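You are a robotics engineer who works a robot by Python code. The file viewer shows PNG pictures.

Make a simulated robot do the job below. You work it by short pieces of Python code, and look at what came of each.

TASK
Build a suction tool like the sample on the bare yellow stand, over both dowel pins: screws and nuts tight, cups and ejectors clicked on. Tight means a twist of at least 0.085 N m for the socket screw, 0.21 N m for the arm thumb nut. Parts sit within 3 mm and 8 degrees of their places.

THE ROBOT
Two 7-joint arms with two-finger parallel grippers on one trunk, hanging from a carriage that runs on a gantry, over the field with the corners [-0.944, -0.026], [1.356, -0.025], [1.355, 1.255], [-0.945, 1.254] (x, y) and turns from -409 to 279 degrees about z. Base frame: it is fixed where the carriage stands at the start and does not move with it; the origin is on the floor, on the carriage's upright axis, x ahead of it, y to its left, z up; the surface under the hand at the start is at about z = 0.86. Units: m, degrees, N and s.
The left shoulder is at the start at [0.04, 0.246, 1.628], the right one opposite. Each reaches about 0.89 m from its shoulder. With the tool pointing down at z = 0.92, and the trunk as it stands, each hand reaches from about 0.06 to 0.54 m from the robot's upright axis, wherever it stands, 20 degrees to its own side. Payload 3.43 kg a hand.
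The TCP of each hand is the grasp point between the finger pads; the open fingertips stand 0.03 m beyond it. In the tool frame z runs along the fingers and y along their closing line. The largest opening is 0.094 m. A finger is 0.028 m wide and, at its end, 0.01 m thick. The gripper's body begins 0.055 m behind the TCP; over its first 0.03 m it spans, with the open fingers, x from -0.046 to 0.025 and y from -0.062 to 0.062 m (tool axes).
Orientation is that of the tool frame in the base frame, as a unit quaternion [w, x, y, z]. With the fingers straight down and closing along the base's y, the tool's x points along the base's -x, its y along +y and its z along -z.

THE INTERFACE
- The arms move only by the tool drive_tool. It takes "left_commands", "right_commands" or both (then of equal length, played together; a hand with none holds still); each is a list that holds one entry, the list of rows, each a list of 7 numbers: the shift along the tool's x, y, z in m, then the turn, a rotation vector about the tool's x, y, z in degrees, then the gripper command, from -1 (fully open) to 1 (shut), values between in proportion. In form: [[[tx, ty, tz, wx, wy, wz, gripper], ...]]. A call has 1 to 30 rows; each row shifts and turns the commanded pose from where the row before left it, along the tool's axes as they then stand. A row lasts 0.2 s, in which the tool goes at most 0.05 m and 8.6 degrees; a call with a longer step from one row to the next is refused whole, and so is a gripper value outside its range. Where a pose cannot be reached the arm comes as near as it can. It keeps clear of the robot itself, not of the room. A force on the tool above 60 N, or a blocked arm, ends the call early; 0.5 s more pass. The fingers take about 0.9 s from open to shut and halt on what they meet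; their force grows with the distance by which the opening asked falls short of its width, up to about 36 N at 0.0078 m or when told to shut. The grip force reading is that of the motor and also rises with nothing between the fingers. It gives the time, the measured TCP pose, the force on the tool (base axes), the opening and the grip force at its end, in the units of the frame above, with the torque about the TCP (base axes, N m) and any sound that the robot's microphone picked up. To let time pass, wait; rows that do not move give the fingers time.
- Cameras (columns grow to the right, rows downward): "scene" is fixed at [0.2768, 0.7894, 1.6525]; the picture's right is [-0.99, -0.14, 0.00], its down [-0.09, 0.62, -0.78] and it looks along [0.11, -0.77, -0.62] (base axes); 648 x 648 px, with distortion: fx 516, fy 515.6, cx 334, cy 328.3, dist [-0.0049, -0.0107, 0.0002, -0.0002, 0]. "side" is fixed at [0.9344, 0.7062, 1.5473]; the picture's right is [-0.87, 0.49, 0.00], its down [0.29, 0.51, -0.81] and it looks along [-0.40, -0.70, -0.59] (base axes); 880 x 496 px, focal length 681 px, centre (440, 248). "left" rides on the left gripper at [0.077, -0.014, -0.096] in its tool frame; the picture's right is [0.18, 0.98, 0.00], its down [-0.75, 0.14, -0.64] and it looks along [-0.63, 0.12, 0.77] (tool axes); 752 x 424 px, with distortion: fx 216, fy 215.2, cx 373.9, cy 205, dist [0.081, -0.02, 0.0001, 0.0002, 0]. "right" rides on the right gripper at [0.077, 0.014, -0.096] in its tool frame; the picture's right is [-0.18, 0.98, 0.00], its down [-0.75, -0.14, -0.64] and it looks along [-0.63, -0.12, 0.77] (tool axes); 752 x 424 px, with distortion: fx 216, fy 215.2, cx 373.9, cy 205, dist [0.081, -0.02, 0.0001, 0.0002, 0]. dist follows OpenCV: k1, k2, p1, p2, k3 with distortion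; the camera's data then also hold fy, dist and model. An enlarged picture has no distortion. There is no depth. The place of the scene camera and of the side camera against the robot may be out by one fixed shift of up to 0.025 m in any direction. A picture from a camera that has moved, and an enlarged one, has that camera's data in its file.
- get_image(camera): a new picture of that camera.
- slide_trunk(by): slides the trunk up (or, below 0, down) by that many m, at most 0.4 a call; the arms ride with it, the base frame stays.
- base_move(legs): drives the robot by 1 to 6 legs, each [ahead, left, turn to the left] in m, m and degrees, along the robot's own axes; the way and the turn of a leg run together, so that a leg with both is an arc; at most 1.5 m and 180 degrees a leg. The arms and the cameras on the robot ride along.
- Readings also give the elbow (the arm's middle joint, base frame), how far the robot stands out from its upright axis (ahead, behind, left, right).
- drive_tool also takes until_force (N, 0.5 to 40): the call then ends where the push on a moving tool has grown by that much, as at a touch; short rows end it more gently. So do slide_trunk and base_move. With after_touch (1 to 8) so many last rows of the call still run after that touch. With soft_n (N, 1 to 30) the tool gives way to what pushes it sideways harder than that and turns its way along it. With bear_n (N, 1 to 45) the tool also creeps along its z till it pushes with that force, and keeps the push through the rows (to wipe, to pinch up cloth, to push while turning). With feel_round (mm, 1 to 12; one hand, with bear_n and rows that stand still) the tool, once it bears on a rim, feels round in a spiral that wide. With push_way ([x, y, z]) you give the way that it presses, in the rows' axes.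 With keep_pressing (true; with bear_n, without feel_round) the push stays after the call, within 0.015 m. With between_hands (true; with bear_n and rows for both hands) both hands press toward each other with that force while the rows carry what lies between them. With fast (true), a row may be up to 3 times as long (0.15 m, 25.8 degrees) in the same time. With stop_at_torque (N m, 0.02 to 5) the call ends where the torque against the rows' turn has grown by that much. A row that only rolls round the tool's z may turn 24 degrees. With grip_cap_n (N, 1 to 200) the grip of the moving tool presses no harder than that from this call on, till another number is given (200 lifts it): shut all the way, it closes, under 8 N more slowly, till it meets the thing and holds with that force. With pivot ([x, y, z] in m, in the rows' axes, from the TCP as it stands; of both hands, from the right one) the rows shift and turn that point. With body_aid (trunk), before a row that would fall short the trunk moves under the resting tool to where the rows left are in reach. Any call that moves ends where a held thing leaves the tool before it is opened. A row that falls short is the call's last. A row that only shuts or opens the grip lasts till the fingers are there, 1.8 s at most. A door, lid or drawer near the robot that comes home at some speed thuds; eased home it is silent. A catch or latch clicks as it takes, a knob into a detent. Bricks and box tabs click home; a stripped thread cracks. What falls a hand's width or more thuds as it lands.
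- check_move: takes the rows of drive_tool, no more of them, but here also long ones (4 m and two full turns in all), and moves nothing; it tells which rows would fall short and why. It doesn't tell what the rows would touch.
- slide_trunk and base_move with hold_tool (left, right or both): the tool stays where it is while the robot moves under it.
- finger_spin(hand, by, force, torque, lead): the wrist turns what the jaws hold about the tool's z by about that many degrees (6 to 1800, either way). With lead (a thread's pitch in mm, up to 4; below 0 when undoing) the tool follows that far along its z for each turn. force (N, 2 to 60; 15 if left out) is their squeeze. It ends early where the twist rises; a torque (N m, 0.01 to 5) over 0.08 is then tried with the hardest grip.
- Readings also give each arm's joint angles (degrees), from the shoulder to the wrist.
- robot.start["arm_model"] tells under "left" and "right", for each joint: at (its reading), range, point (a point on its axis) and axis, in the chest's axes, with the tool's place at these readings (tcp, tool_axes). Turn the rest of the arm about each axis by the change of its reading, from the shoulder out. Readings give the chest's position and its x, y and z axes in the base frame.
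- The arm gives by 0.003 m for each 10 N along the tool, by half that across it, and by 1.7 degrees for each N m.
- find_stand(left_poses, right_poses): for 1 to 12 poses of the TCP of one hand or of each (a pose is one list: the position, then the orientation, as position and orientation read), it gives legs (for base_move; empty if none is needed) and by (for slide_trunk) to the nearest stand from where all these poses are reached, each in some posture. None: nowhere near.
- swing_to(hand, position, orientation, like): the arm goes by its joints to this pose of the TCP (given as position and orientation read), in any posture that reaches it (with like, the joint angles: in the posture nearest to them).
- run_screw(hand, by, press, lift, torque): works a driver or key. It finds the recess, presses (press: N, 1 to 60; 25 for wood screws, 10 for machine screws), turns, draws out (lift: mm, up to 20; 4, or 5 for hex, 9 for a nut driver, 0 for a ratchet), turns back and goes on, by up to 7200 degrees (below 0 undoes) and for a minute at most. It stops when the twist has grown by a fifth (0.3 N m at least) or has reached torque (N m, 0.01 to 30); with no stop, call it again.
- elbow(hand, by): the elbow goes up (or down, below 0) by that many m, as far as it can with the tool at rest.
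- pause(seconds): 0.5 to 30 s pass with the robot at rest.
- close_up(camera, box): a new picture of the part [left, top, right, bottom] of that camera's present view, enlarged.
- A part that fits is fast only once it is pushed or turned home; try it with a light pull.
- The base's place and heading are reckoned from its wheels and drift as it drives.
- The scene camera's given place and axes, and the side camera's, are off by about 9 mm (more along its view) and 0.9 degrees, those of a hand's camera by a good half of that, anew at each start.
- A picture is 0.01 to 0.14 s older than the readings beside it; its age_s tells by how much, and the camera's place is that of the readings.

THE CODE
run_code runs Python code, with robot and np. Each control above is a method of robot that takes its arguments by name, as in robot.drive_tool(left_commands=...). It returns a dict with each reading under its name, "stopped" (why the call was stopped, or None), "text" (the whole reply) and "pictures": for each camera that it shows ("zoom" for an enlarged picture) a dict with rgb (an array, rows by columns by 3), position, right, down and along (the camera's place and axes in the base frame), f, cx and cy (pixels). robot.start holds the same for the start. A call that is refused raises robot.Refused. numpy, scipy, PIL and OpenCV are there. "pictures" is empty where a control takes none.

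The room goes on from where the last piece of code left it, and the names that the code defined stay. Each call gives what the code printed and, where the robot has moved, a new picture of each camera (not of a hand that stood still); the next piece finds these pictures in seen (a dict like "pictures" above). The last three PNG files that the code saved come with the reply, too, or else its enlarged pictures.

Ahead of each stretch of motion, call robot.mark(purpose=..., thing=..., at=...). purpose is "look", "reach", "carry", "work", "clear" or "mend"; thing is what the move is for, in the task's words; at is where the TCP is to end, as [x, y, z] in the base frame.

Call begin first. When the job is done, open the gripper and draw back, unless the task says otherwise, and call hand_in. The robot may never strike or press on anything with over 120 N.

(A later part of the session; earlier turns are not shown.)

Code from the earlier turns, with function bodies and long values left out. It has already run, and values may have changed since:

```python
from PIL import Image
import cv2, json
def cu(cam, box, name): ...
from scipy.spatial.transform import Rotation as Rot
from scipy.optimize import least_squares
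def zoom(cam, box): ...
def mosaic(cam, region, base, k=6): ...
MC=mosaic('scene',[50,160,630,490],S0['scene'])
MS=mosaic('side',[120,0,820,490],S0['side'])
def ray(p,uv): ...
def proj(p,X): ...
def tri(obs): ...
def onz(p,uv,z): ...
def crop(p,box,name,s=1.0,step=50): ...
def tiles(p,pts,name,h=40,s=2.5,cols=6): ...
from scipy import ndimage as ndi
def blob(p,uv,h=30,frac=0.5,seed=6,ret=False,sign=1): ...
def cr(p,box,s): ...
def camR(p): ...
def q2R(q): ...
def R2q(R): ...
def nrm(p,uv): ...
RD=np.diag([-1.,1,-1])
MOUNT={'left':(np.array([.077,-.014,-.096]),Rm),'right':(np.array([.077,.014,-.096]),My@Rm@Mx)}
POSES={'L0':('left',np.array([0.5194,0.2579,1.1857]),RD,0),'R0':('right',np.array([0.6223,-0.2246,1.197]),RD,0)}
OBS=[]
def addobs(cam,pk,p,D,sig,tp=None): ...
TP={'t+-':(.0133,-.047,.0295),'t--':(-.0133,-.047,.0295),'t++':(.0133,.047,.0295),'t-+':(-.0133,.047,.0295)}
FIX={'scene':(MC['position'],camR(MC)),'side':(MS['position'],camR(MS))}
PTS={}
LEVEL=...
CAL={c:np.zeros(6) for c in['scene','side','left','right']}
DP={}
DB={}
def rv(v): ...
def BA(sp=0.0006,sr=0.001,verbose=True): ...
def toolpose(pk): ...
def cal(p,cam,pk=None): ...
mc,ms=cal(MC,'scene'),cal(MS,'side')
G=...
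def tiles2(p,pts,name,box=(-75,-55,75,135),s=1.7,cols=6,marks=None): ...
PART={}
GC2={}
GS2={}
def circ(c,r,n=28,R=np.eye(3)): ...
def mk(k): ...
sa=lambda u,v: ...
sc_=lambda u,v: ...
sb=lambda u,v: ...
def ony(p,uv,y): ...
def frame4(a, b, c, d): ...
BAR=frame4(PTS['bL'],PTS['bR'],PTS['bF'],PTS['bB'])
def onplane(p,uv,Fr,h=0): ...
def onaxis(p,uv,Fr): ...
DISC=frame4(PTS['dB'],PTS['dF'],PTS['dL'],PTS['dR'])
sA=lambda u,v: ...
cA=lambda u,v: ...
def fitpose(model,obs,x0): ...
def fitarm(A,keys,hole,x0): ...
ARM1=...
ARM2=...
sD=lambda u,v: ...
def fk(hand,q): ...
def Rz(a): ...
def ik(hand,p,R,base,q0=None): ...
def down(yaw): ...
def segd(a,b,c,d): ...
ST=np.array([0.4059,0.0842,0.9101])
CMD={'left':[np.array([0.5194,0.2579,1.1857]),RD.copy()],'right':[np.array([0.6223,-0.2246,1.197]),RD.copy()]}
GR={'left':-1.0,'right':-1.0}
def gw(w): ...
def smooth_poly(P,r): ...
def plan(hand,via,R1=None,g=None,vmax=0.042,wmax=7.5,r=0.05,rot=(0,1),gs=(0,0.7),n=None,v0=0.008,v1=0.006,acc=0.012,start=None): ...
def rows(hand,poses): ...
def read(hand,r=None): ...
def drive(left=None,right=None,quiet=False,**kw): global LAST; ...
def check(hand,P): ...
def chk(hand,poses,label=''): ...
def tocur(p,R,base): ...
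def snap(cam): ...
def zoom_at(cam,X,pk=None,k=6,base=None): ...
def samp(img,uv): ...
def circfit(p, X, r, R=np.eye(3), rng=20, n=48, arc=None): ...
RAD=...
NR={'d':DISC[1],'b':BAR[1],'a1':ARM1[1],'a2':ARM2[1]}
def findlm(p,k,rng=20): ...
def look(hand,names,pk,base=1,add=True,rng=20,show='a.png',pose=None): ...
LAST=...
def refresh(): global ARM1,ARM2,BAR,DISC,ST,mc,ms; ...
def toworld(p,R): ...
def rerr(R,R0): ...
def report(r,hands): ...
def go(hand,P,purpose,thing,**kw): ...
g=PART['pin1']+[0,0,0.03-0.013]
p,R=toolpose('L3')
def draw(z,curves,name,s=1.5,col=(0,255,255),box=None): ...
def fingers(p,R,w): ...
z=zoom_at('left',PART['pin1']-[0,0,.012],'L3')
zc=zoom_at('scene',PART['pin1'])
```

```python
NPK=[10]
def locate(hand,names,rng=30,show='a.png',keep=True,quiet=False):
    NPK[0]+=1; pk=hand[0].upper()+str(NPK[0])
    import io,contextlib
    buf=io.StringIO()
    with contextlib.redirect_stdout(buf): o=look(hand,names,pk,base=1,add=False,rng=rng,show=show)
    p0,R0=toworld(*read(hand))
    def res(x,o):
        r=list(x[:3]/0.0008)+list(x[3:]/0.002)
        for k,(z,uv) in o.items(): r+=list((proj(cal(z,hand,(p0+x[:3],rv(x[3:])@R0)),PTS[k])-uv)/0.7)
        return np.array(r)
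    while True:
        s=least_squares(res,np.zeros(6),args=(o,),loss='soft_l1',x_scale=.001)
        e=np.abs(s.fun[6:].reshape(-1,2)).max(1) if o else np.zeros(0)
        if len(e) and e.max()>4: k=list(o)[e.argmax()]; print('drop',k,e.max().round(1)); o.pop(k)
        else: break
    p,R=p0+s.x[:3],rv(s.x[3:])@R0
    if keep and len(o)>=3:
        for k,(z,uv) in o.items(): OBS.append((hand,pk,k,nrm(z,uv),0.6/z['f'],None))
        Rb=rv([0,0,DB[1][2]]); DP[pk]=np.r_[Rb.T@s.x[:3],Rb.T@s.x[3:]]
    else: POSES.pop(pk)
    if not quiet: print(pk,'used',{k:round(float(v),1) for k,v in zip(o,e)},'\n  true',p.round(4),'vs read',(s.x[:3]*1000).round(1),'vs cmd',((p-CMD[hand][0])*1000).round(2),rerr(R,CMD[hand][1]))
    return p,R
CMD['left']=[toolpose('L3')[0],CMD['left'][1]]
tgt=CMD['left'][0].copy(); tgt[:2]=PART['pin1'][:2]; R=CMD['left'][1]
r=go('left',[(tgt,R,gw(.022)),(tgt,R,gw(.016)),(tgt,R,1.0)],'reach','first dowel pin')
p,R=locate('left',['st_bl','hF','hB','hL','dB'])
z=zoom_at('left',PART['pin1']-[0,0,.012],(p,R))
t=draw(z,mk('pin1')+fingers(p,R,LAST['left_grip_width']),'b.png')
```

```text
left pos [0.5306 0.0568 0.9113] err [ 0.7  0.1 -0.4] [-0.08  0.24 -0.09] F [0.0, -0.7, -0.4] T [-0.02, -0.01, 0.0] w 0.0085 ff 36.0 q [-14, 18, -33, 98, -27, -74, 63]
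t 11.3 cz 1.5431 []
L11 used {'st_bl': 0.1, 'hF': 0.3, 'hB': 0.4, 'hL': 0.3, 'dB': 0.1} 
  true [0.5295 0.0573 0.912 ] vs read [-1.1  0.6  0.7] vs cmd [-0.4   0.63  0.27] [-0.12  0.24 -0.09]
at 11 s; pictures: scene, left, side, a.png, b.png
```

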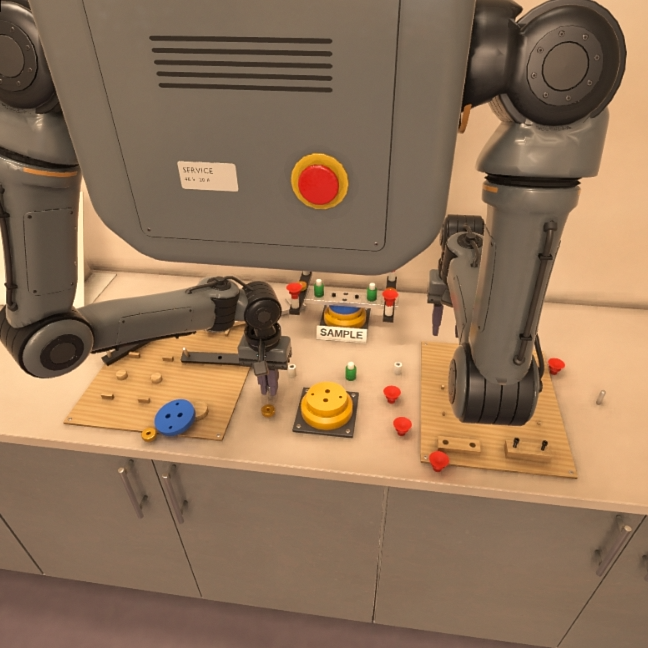

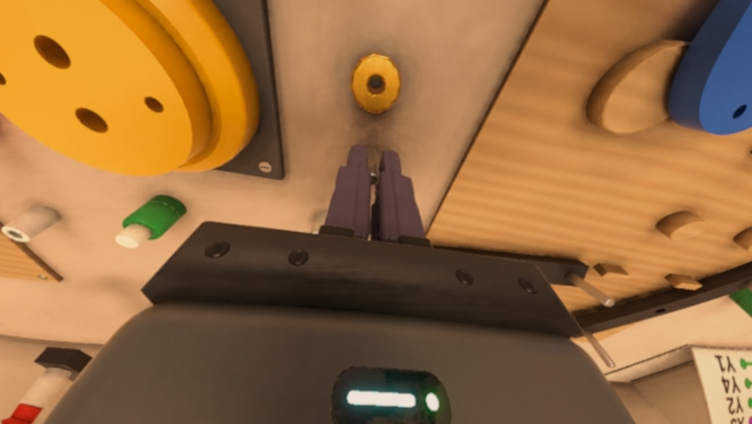

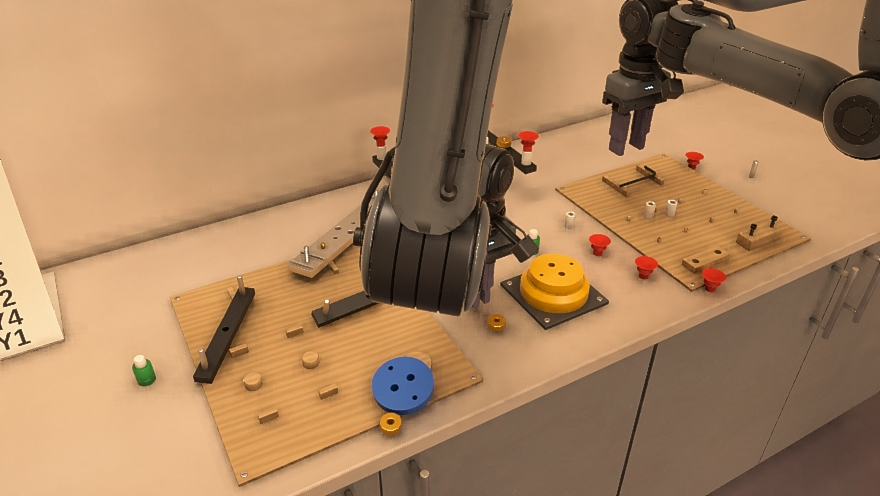

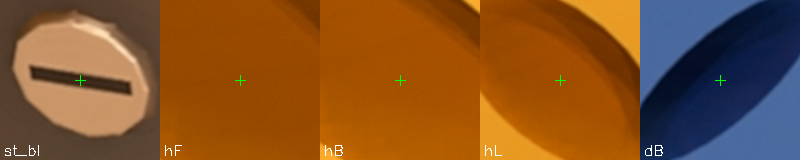

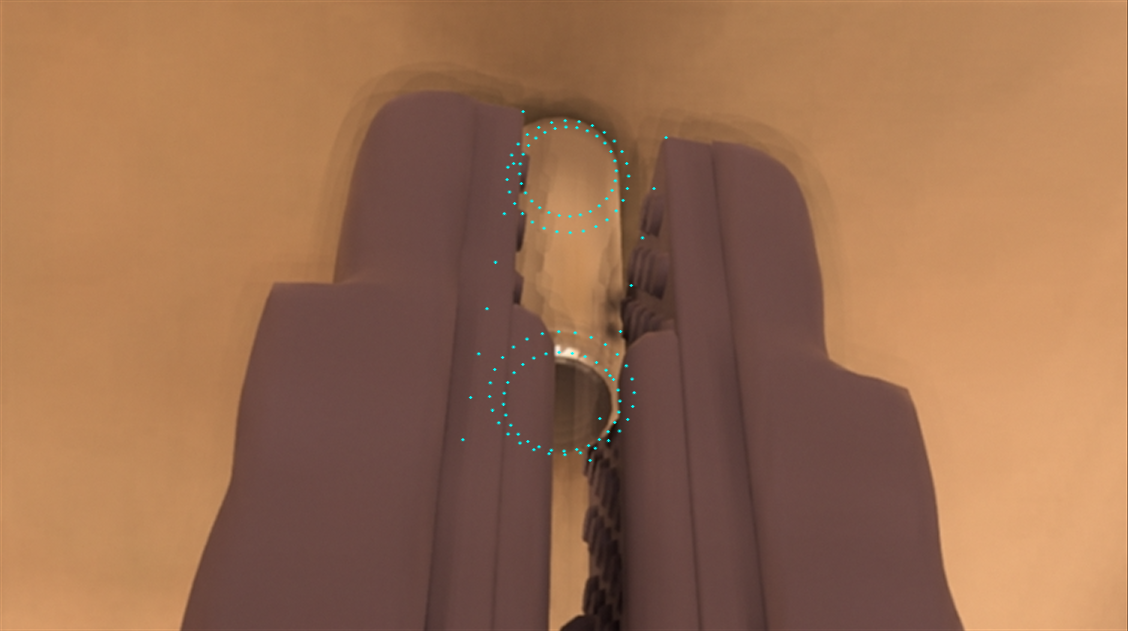

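```python
HELD={}
X=PART['pin1']-[0,0,.036]; t=R.T@(X-p); t[1]=-0.0001; HELD['left']=t; print(t)
Rpick=R.copy()
CMD['left']=[p.copy(),CMD['left'][1]]
tgt=PTS['hB']+[0,0,.005]-R@t
r=go('left',plan('left',[p+[0,0,.075],tgt+[0,0,.02],tgt],r=.035,vmax=.035,v1=.003,acc=.008),'carry','first dowel pin')
p,R=locate('left',['st_fl','st_fr','hF','hL','hR','RB_fl','LB_fr'])
def pinmodel(X,R=np.eye(3)): return [circ(X,.004),circ(X+[0,0,.001],.005),circ(X+[0,0,.035],.005)]
X=p+R@t; print('pin tip vs hole',((X-PTS['hB'])*1000).round(2))
def views(X,curves,cams=('scene','side'),hand=None,pose=None,name='b.png',half=110,s=2.2):
    ims=[]
    for c in ([hand] if hand else [])+list(cams):
        z=zoom_at(c,X,pose if c==hand else None); uv=proj(z,X); h=half*(1.7 if c==hand else 1); ss=s/(1.7 if c==hand else 1)
        t=draw(z,curves,None,s=ss,box=(uv[0]-h,uv[1]-h,uv[0]+h,uv[1]+h)); n=int(2*half*s)-1; ims.append(t[:n,:n])
    Image.fromarray(np.hstack(ims)).save(name)
views(X,pinmodel(X)+[circ(PTS['hB'],.0054)],hand='left',pose=(p,R))
```

```text
[-0.00052312 -0.0001      0.05221928]
left pos [0.4058 0.0719 0.9684] err [-0.6  0.3  1.3] [-0.08  0.24 -0.09] F [-0.6, -0.3, -0.4] T [-0.03, 0.01, 0.02] w 0.0085 ff 35.9 q [-7, 9, -48, 99, -24, -87, 73]
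t 13.6 cz 1.5431 []
L12 used {'hF': 0.5, 'hL': 0.1, 'hR': 0.3} 
  true [0.4064 0.0715 0.9695] vs read [ 0.6 -0.4  1.1] vs cmd [-0.02 -0.07  2.37] [-0.09  0.24 -0.11]
pin tip vs hole [-0.02 -0.05  7.37]
at 14 s; pictures: scene, left, side, a.png, b.png
```

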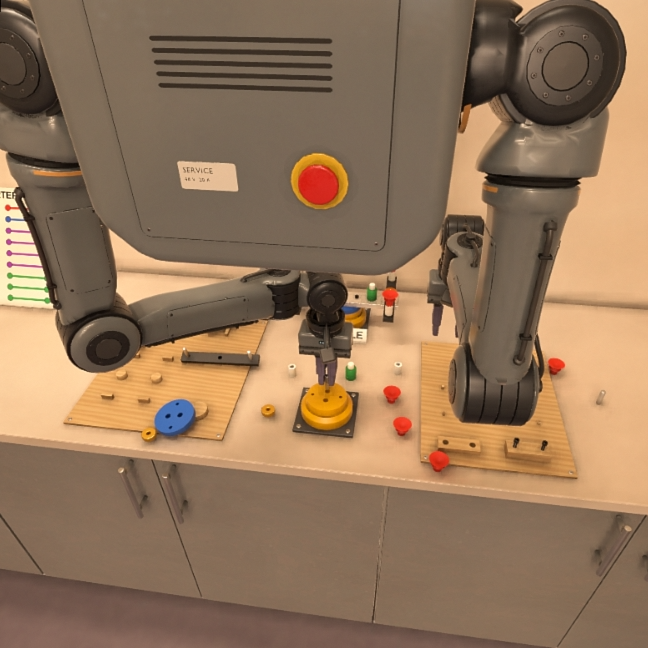

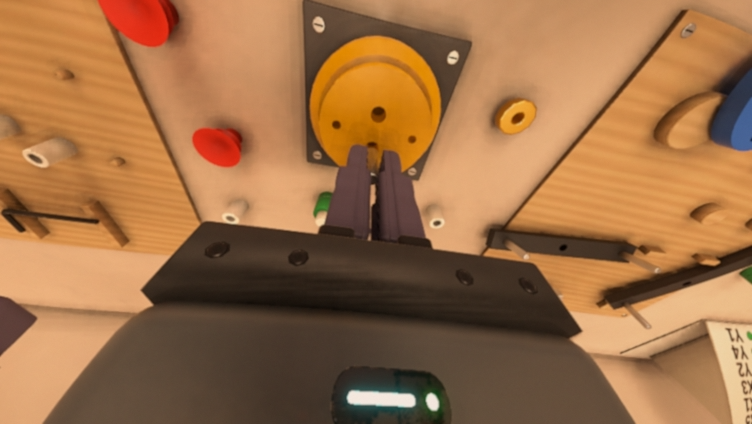

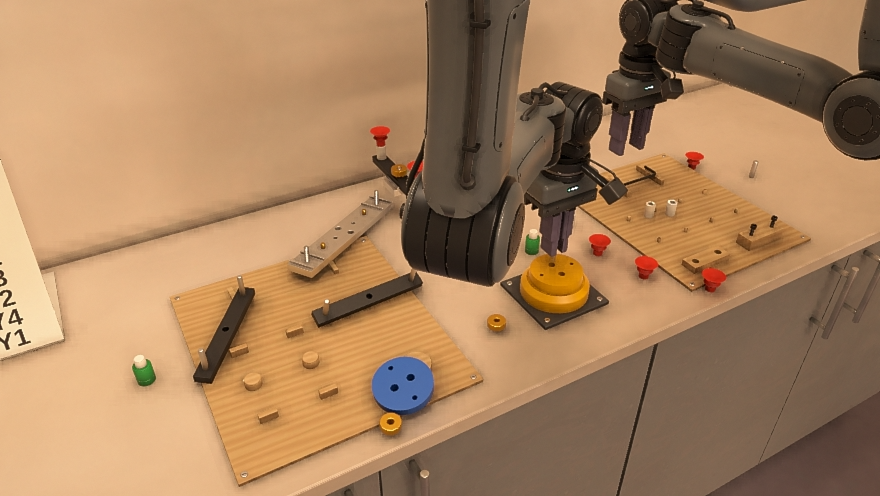

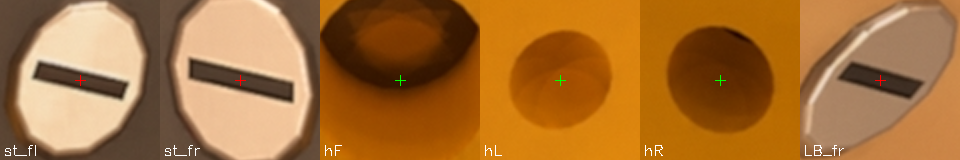

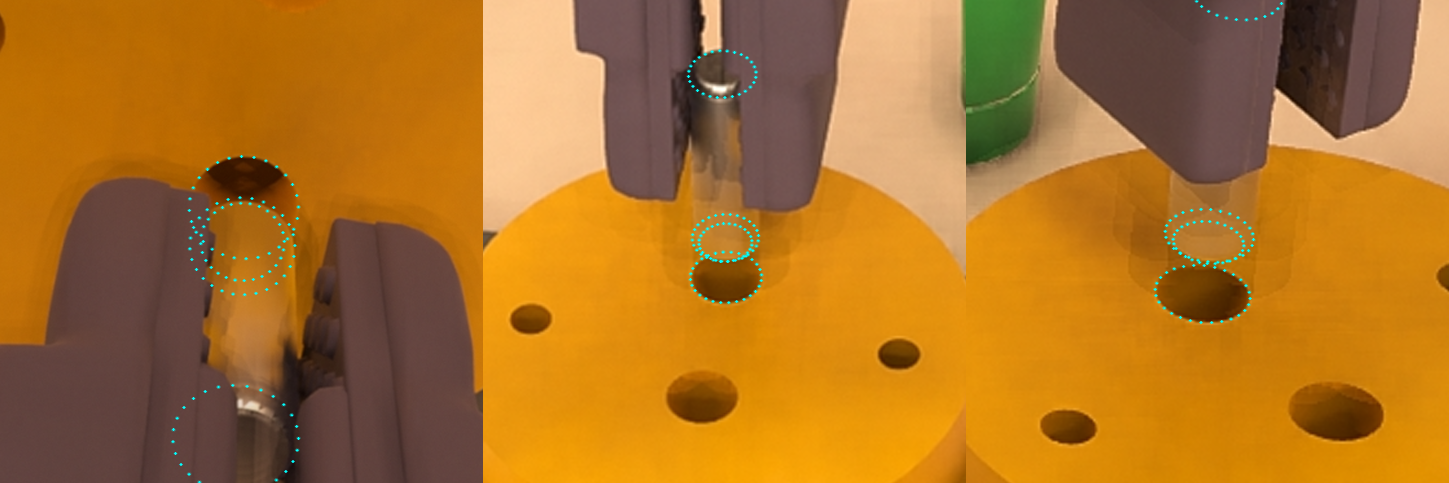

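```python
def findlm(p,k,rng=20):
    X=PTS[k]
    if k in RAD:
        R=NR.get(k[:2],NR.get(k[0],np.eye(3))); return circfit(p,X,RAD[k],R,rng)
    c=proj(p,X)
    L=proj(p,X+np.linspace(-1,1,9)[:,None]*[.0026,0,0])-c; w=proj(p,X+[0,.0012,0])-c; en=proj(p,X+[.0036,0,0])-c
    img=ndi.gaussian_filter(p['rgb'].astype(float),(0.6,0.6,0)); a=np.arange(-rng,rng+.1,1.); S=c+np.stack(np.meshgrid(a,a),-1).reshape(-1,2)
    g=lambda P:samp(img,P).sum(-1)
    sc=(np.minimum(g(S[:,None]+L+w),g(S[:,None]+L-w))-g(S[:,None]+L)).mean(1); s=S[sc.argmax()]
    h=int(np.linalg.norm(en)*1.0)+1
    try:
        u,v=int(round(s[0])),int(round(s[1])); gg=img.sum(-1); lo=g(s+L).mean(); thr=lo+0.5*sc.max()
        lab,_=ndi.label(gg<thr); m=lab==lab[v,u]
        if lab[v,u]==0: return s,0,9
        yy,xx=np.nonzero(m); s2=np.array([xx.mean(),yy.mean()]); ln=np.sqrt(12*np.linalg.eigvalsh(np.cov(np.stack([xx,yy])))[1])
    except Exception: return s,0,9
    ratio=ln/(2*np.linalg.norm(en))
    return s2,float(sc.max()>50),0.1 if .65<ratio<1.05 else 9.
def line(hand,tgt,step=.002,g=None,R=None):
    p0,R0=CMD[hand]; n=max(1,int(np.ceil(np.linalg.norm(tgt-p0)/step-1e-6))); g=GR[hand] if g is None else g
    R=R0 if R is None else R; w=Rot.from_matrix(R0.T@R).as_rotvec()
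    return [(p0+(tgt-p0)*i/n,R0@rv(w*i/n),g) for i in range(1,n+1)]
def rebase(hand,p=None):
    CMD[hand][0]=(toworld(*read(hand))[0] if p is None else p).copy()
rebase('left',p)
r=go('left',line('left',p-[0,0,.0074+.021],.002),'carry','first dowel pin',until_force=8)
p,R=locate('left',['st_fl','st_fr','hF','hL','hR'])
X=p+R@t; print('pin tip vs hole',((X-PTS['hB'])*1000).round(2))
views(PTS['hB'],pinmodel(X)+[circ(PTS['hB'],.0054)],hand='left',pose=(p,R))
```

```text
STOPPED: stopped in row 15 (left hand): the force on the tool changed by as much as was asked; the commanded pose now lies on the row's line, as far along as the tool got
left pos [0.406  0.0728 0.9453] err [-0.4  1.3  4.2] [-0.08  0.24 -0.09] F [-0.3, -0.2, 0.7] T [0.02, -0.02, 0.04] w 0.0085 ff 36.4 q [-5, 10, -50, 95, -22, -83, 73]
t 17.0 cz 1.543 ["stopped in row 15 (left hand): the force on the tool changed by as much as was asked; the commanded pose now lies on the row's line, as far along as the tool got"]
L13 used {'st_fl': 0.2, 'st_fr': 0.2, 'hF': 0.5, 'hL': 0.2, 'hR': 0.4} 
  true [0.406  0.072  0.9459] vs read [ 0.  -0.8  0.6] vs cmd [-0.36  0.45  4.86] [-0.1   0.22 -0.08]
pin tip vs hole [ -0.36   0.39 -16.17]
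at 17 s; pictures: scene, left, side, a.png, b.png
```

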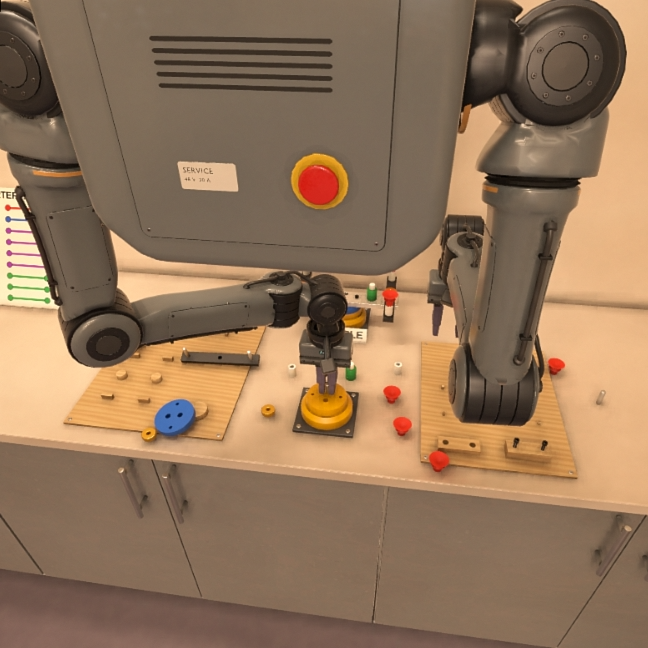

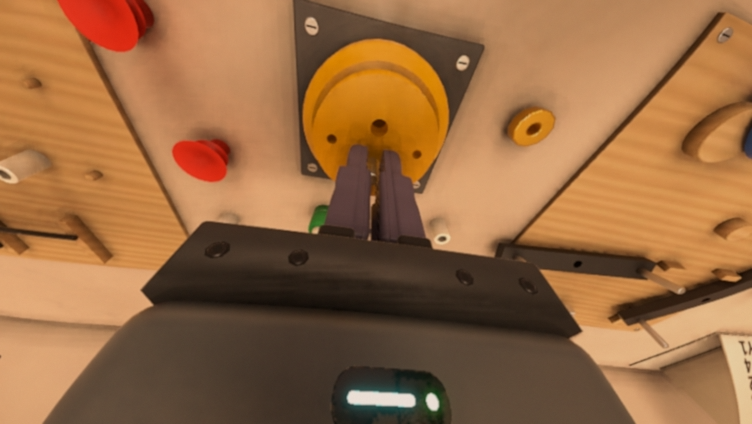

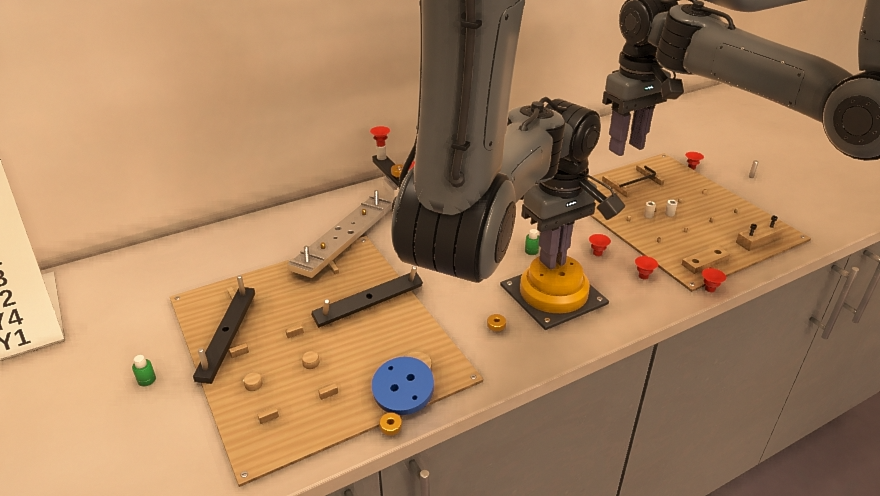

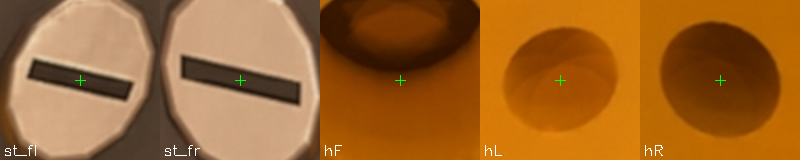

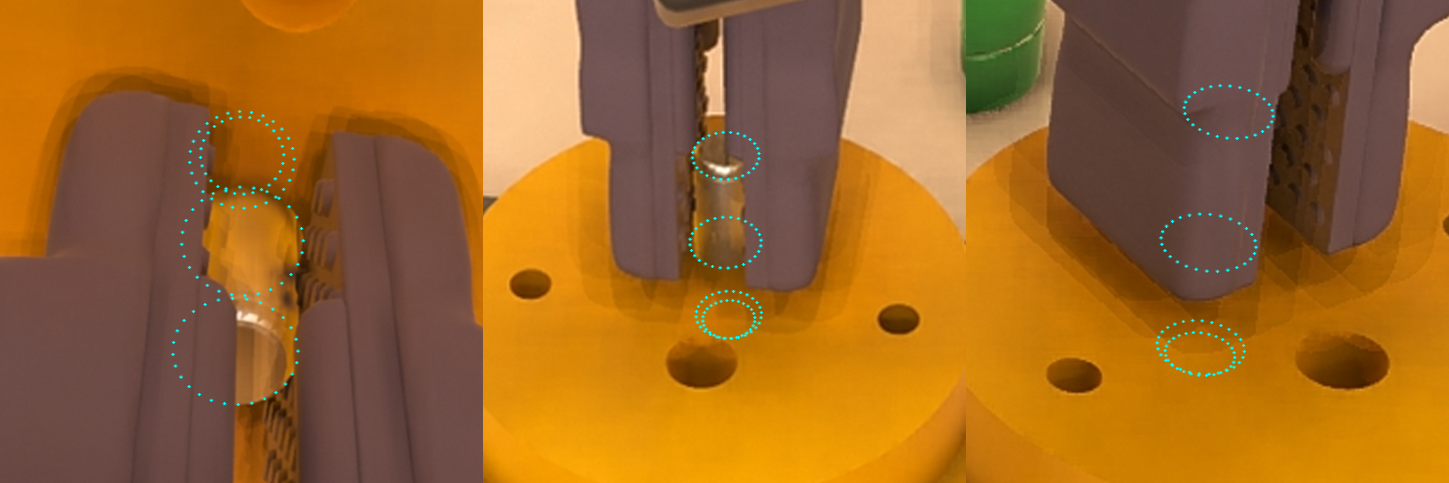

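```python
rebase('left',p)
def toolR(n,xdir):
    z=-np.array(n)/np.linalg.norm(n); x=np.array(xdir,float); x=x-z*(x@z); x/=np.linalg.norm(x); return np.stack([x,np.cross(z,x),z],1)
def footprint(p,R,w,dz=0.03):
    out=[]
    for sy in(-1,1):
        for y in(w/2,w/2+.010):
            x=np.linspace(-.014,.014,10); out.append(p+np.stack([x,0*x+sy*y,0*x+dz],1)@R.T)
    return out
n=DISC[1][:,2]; Rd=toolR(n,[n[0],n[1],0]); pd=DISC[0]+n*(0.03-0.0095); print(pd,np.degrees(np.arctan2(Rd[1,0],Rd[0,0])))
fp=footprint(pd,Rd,.094); print(np.concatenate(fp)[:,2].min())
fl=[np.c_[c[:,:2],0*c[:,2]+.866] for c in fp]
draw(ms,fp+fl+[circ(DISC[0],.04,60,DISC[1])],'a.png',s=1.3,box=(1100,1950,2100,2700))
draw(mc,fp+fl+[circ(DISC[0],.04,60,DISC[1])],'b.png',s=1.8,box=(450,1300,1100,1750))
print(onz(mc,(187*3,476*3),.876),onz(mc,(299*3,495*3),.876))
```

```text
[0.70301137 0.15539179 0.90537338] 39.94386130171599
0.8732114254639953
[0.78522391 0.10736423 0.876     ] [0.66131229 0.11761995 0.876     ]
at 17 s; pictures: a.png, b.png
```

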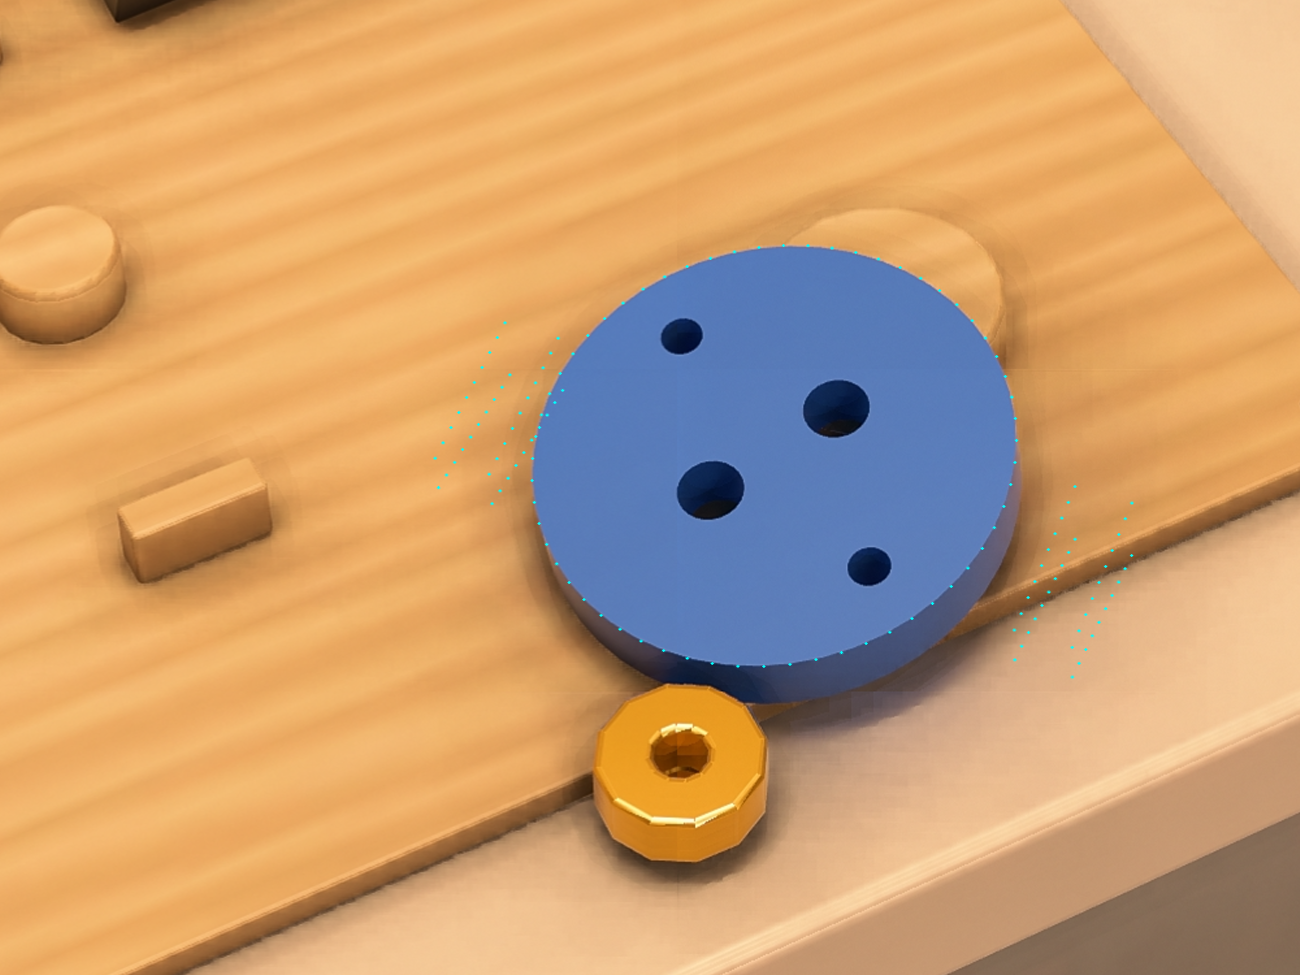

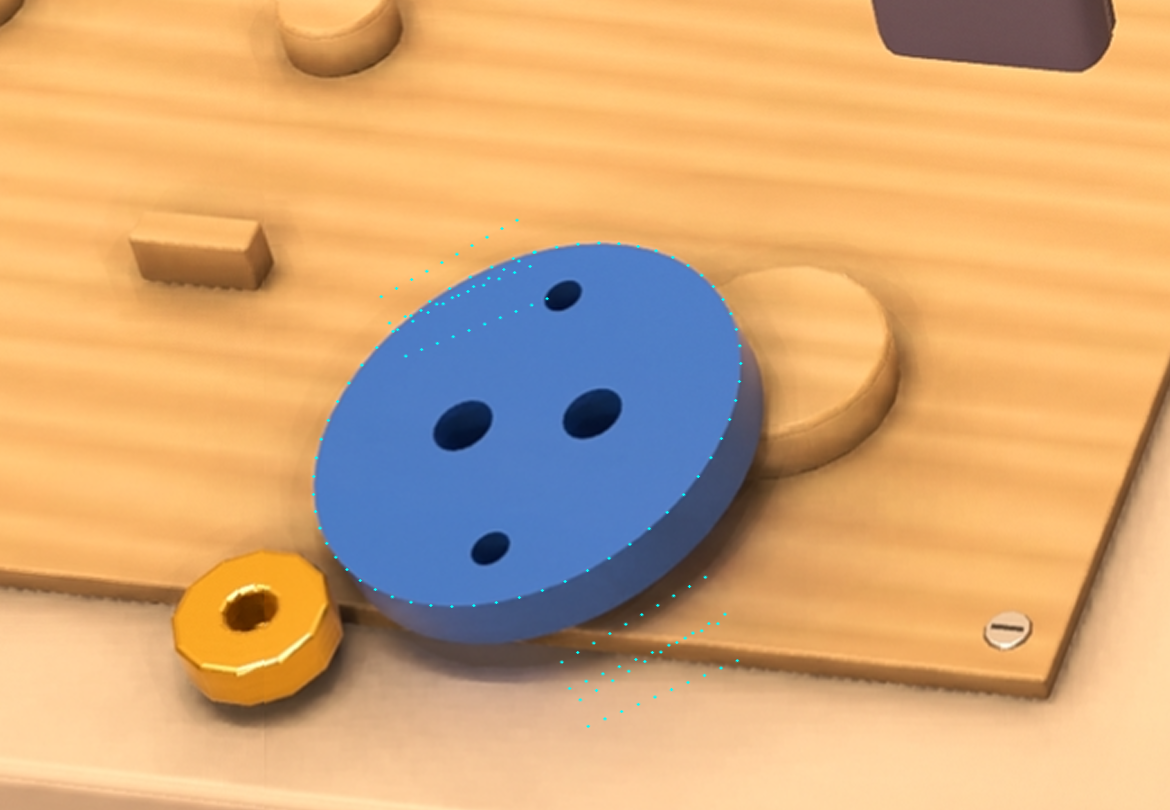

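```python
def release(hand,w,thing):
    p,R=CMD[hand]; robot.mark(purpose='clear',thing=thing,at=[round(float(x),4) for x in p])
    return drive(**{hand:[(p,R,gw(w))]})
release('left',.022,'first dowel pin')
p=CMD['left'][0]
r=go('left',plan('left',[p+[0,0,.055],pd+n*.075,pd+n*.022],Rd,g=-1,rot=(.12,.85),gs=(.15,.7),r=.045),'reach','blue disc')
g=PART['pin2']+[0,0,0.03-0.013]
r=go('right',plan('right',[g+[0,0,.07],g],down(90),g=gw(.028),r=.05,v1=.004,acc=.009),'reach','second dowel pin')
```

```text
left pos [0.406  0.0728 0.9452] err [-0.   0.8 -0.7] [-0.08  0.24 -0.09] F [-0.3, 0.0, 0.4] T [-0.02, 0.03, 0.0] w 0.0224 ff 0.2 q [-5, 10, -50, 95, -22, -83, 73]
t 17.8 cz 1.5431 []
left pos [0.7052 0.1556 0.9232] err [-1.1 -2.6 -3.7] [-0.21  0.1  -0.01] F [0.4, 0.6, -0.7] T [-0.02, 0.01, 0.0] w 0.0939 ff 0.1 q [-31, 58, -36, 111, -17, -37, 27]
t 20.8 cz 1.5431 []
right pos [-0.1445 -0.0147  0.9102] err [ 2.7  0.5 -2.6] [0.08 0.08 0.07] F [-0.4, 0.1, -0.3] T [0.0, -0.01, -0.06] w 0.0278 ff 0.0 q [3, 7, 48, 70, -9, -77, -39]
t 23.8 cz 1.543 []
at 24 s; pictures: scene, right, left, side
```

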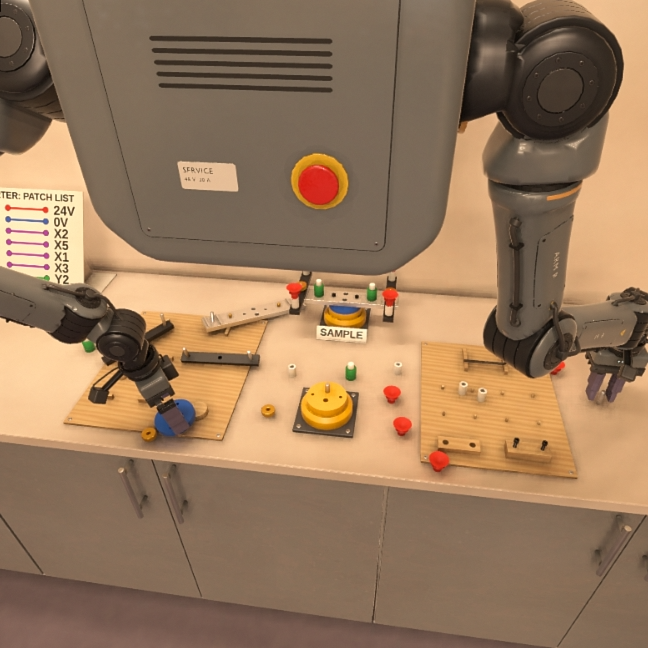

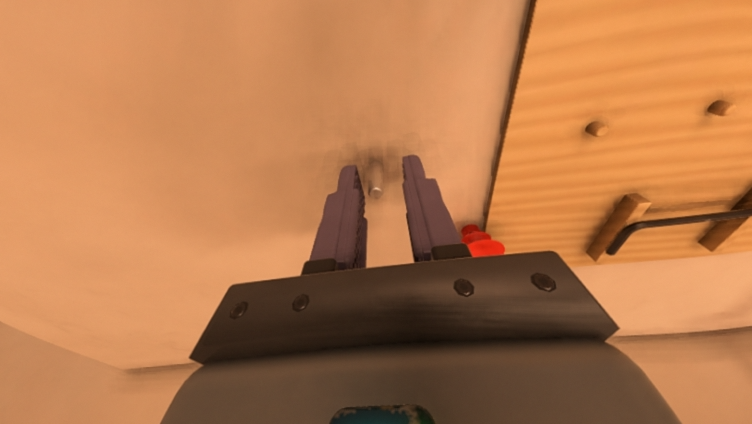

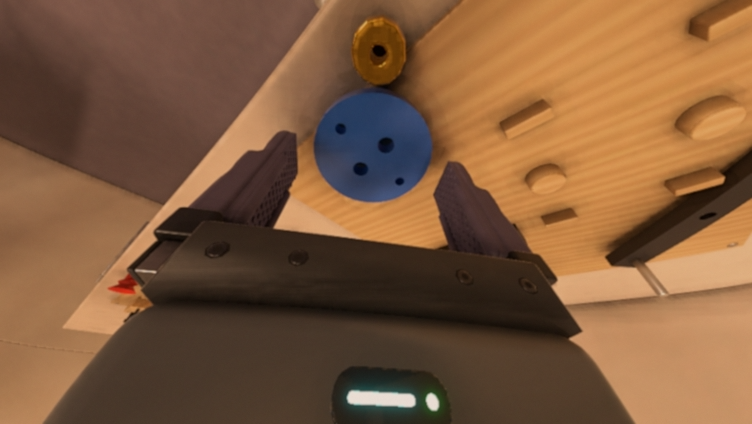

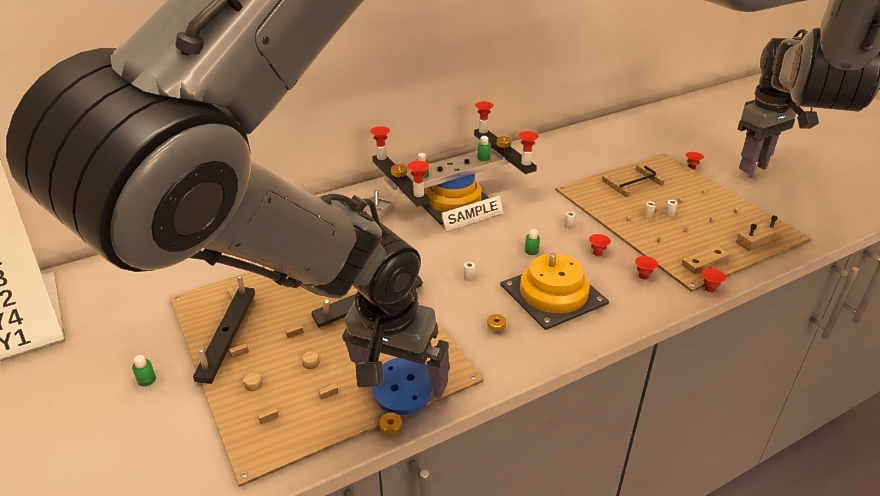

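```python
def campose(hand):
    # second reading of the tool pose, from the picture's data
    p=snap(hand); R=camR(p)@MOUNT[hand][1].T; return toworld(p['position']-R@MOUNT[hand][0],R)
def est(hand):
    a,Ra=toworld(*read(hand)); b,Rb=campose(hand)
    t,Rt,_=fk(hand,LAST[hand+'_joint angles']); 
    return (a+b)/2,Rb
def rimfit(z,X,r,R=np.eye(3),rng=45,arc=None):
    uv,ok,e=circfit(z,X,r,R,rng=rng,arc=arc); n=R[:,2]; o,d=ray(z,uv); Y=o+d*((X-o)@n)/(d@n)
    return Y,ok,e
p,R=est('right'); print(p,rerr(R,down(90)),campose('right')[0])
z=zoom_at('right',PART['pin2']-[0,0,.012],(p,R))
Y,ok,e=rimfit(z,PART['pin2'],.0038); print(Y,ok,e,(Y-PART['pin2'])*1000)
draw(z,pinmodel(Y-[0,0,.036])+[circ(Y,.0038)]+fingers(p,R,LAST['right_grip_width']),'a.png')
views(PART['pin2'],mk('pin2')+fingers(p,R,LAST['right_grip_width']))
```

```text
[-0.1450217  -0.01554216  0.90996819] [-0.    0.14  0.07] [-0.14553619 -0.01634429  0.90973639]
[-0.14953131 -0.01591184  0.89582469] 0.875 0.6466606676098843 [-2.31306462 -0.64278913  0.        ]
at 24 s; pictures: a.png, b.png
```

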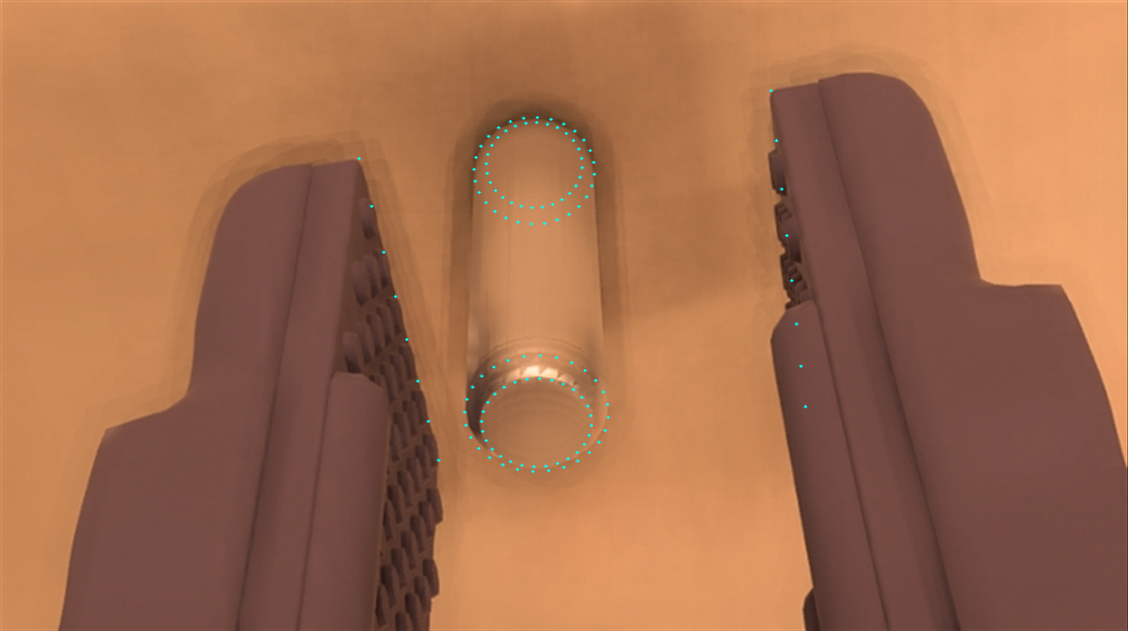

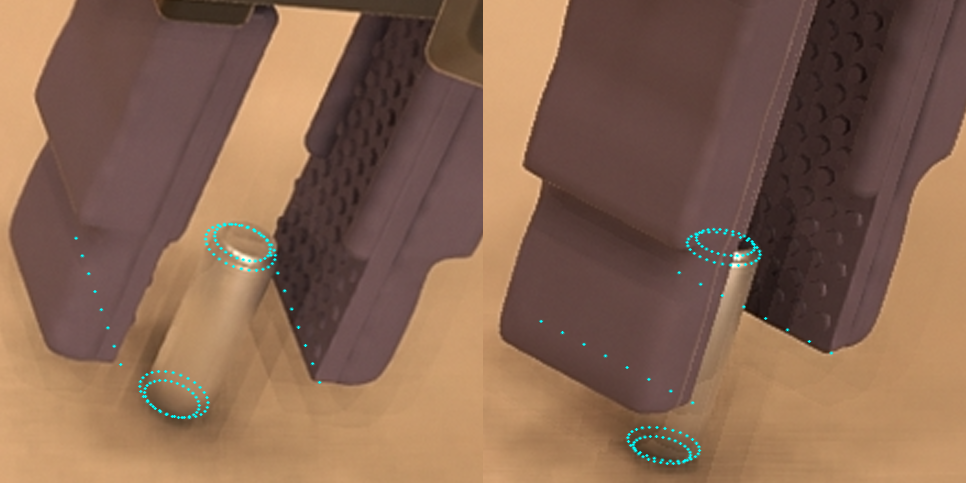

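```python
def invworld(p,R):
    B=DB[1]; Rb=rv([0,0,B[2]]); c0=np.array([.39,.09,0]); return Rb.T@(p-c0-[B[0],B[1],0])+c0,Rb.T@R
POSES['R3']=('right',*invworld(p,R),1)
PTS['pin2']=PART['pin2'].copy()
addobs('scene',None,MC,{'pin2':GC2['pin2']},1.0);addobs('side',None,MS,{'pin2':GS2['pin2']},1.0)
addobs('right','R3',z,{'pin2':proj(z,Y)},1.5)
pl,Rl=locate('left',['dL','dR','dB','dF','a1h'],rng=40)
def BA2(sp=0.0007,sr=0.0015,verbose=True):
    names=list(PTS); pks=list(POSES)
    x0=np.concatenate([CAL[c] for c in CAL]+[PTS[k] for k in names]+[DP.get(k,np.zeros(6)) for k in pks]+[DB[1],np.zeros(3)])
    nP=len(names); nK=len(pks); ci={c:i for i,c in enumerate(CAL)}; pi={k:i for i,k in enumerate(names)}; ki={k:i for i,k in enumerate(pks)}
    P0=np.array([POSES[k][1] for k in pks]); R0=np.array([POSES[k][2] for k in pks]); b1=np.array([POSES[k][3] for k in pks])*1.0; hi=np.array([ci[POSES[k][0]] for k in pks])
    mp=np.array([MOUNT[POSES[k][0]][0] for k in pks]); mR=np.array([MOUNT[POSES[k][0]][1] for k in pks])
    oc=np.array([ci[o[0]] if o[1] is None else 2+ki[o[1]] for o in OBS]); xy=np.array([o[3] for o in OBS]); sg=np.array([o[4] for o in OBS])
    ist=np.array([o[5] is not None for o in OBS]); op=np.array([pi.get(o[2],0) for o in OBS]); ot=np.array([ki.get(o[5],0) for o in OBS]); tp=np.array([TP.get(o[2],(0,0,0)) for o in OBS],float)
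    c0=np.array([.39,.09,0]); RV=lambda v:Rot.from_rotvec(v).as_matrix()
    def res(x):
        C=x[:24].reshape(4,6); P=x[24:24+3*nP].reshape(-1,3); D=x[24+3*nP:-6].reshape(-1,6); B=x[-6:-3]; ft=x[-3:]
        Rb=RV(np.outer(b1,[0,0,B[2]])); tp_=np.einsum('nij,nj->ni',Rb,P0+D[:,:3]-c0)+c0+np.outer(b1,[B[0],B[1],0]); tR=Rb@RV(D[:,3:])@R0
        CR=RV(C[:,3:])
        o=np.vstack([[FIX[c][0]+C[ci[c],:3] for c in FIX],tp_+np.einsum('nij,nj->ni',tR,mp+C[hi,:3])]); R=np.concatenate([[FIX[c][1]@CR[ci[c]] for c in FIX],tR@mR@CR[hi]])
        X=np.where(ist[:,None],tp_[ot]+np.einsum('nij,nj->ni',tR[ot],tp+np.sign(tp)*ft),P[op])
        c=np.einsum('nji,nj->ni',R[oc],X-o[oc]); r=[((c[:,:2]/c[:,2:]-xy)/sg[:,None]).ravel(),(D/([sp]*3+[sr]*3)).ravel(),(C/np.array([[.012]*6]*2+[[.004]*3+[.007]*3]*2)).ravel(),B/[.01,.01,.02],ft/.0005]
        for L in LEVEL:
            zz=P[[pi[k] for k in L],2]; r.append((zz-zz.mean())/.0001)
        return np.concatenate(r)
    s=least_squares(res,x0,loss='soft_l1',f_scale=2.0,x_scale=0.001,max_nfev=30); x=s.x
    for c in CAL: CAL[c]=x[6*ci[c]:6*ci[c]+6]
    for k in names: PTS[k]=x[24+3*pi[k]:27+3*pi[k]]
    for k in pks: DP[k]=x[24+3*nP+6*ki[k]:][:6]
    DB[1]=x[-6:-3]
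    r=s.fun[:2*len(OBS)].reshape(-1,2)
    if verbose:
        print('rms',np.sqrt((r**2).mean()).round(2),'ft',x[-3:].round(4),'base',DB[1].round(4),[(o[0],o[1],o[2],e.round(1)) for o,e in zip(OBS,r) if np.abs(e).max()>2.5])
        for c in CAL: print(c,(CAL[c][:3]*1000).round(1),np.degrees(CAL[c][3:]).round(2))
    refresh()
BA2()
print({k:(DP[k][:3]*1000).round(1).tolist() for k in DP})
print(np.linalg.norm(PTS['LB_fl']-PTS['LB_fr']),np.linalg.norm(PTS['LB_fl']-PTS['LB_bl']),np.linalg.norm(PTS['RB_fl']-PTS['RB_fr']),np.linalg.norm(PTS['RB_fl']-PTS['RB_bl']),ST,PTS['pin2'])
```

```text
L14 used {'dL': 0.2, 'dR': 0.2, 'dB': 0.5, 'dF': 0.2, 'a1h': 0.1} 
  true [0.704  0.1566 0.9241] vs read [-1.2  0.9  0.6] vs cmd [-2.32 -1.55 -2.88] [-0.27  0.13  0.  ]
rms 0.37 ft [ 0.0005  0.0008 -0.    ] base [ 0.0006 -0.0007  0.0014] [('left', 'L1', 't-+34', array([ 0.8, -3.6]))]
scene [12.5  4.  -2.1] [ 0.2  -0.1   0.32]
side [16.3 -0.4 -6.3] [-0.07 -0.26  0.03]
left [-6.3  2.5 -0.8] [ 0.55  0.01 -0.24]
right [ 1.4 -5.4  2.6] [ 0.42  0.14 -0.22]
{'L0': [0.1, 0.1, -0.1], 'R0': [1.6, -0.1, -0.2], 'L1': [-0.7, 0.9, -0.1], 'R1': [-0.7, -0.8, -0.3], 'L2': [-1.1, -1.0, 0.1], 'R2': [0.3, 0.4, 0.7], 'L3': [0.8, 0.1, -0.6], 'L11': [-0.8, 0.5, 0.2], 'L12': [0.6, -0.4, 0.7], 'L13': [0.0, -0.9, 0.2], 'L14': [-0.6, 0.8, -0.1], 'R3': [0.6, 0.4, -0.4]}
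0.309939208346659 0.3602001651732201 0.25997165168410746 0.3301143745810093 [0.40616888 0.08364194 0.90935739] [-0.14880405 -0.01565583  0.89492984]
at 24 s; pictures: a.png
```

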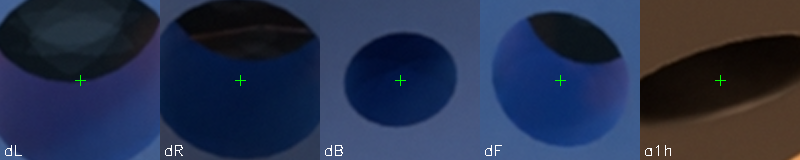

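```python
p,R=toolpose('R3'); rebase('right',p)
tgt=np.r_[PART['pin2'][:2],p[2]+0.001]; Rc=CMD['right'][1]; print(p,tgt)
r=go('right',[(tgt,Rc,gw(.024)),(tgt,Rc,gw(.018)),(tgt,Rc,1.0)],'reach','second dowel pin')
p,R=est('right'); z=zoom_at('right',PART['pin2']-[0,0,.012],(p,R))
t=R.T@(PART['pin2']-[0,0,.036]-p); print('pin tip in tool',t)
draw(z,pinmodel(PART['pin2']-[0,0,.036])+fingers(p,R,LAST['right_grip_width']),'a.png')
views(PART['pin2'],mk('pin2')+fingers(p,R,LAST['right_grip_width']))
```

```text
[-0.1442591  -0.01494797  0.90958728] [-0.14838129 -0.01523445  0.91058728]
right pos [-0.1496 -0.0161  0.9125] err [-1.2 -0.8  1.9] [0.08 0.08 0.08] F [0.0, -0.1, -0.3] T [0.01, -0.01, 0.0] w 0.0086 ff 36.1 q [4, 7, 48, 70, -9, -77, -39]
t 24.9 cz 1.543 []
pin tip in tool [0.00081295 0.00194644 0.05322743]
at 25 s; pictures: scene, right, side, a.png, b.png
```

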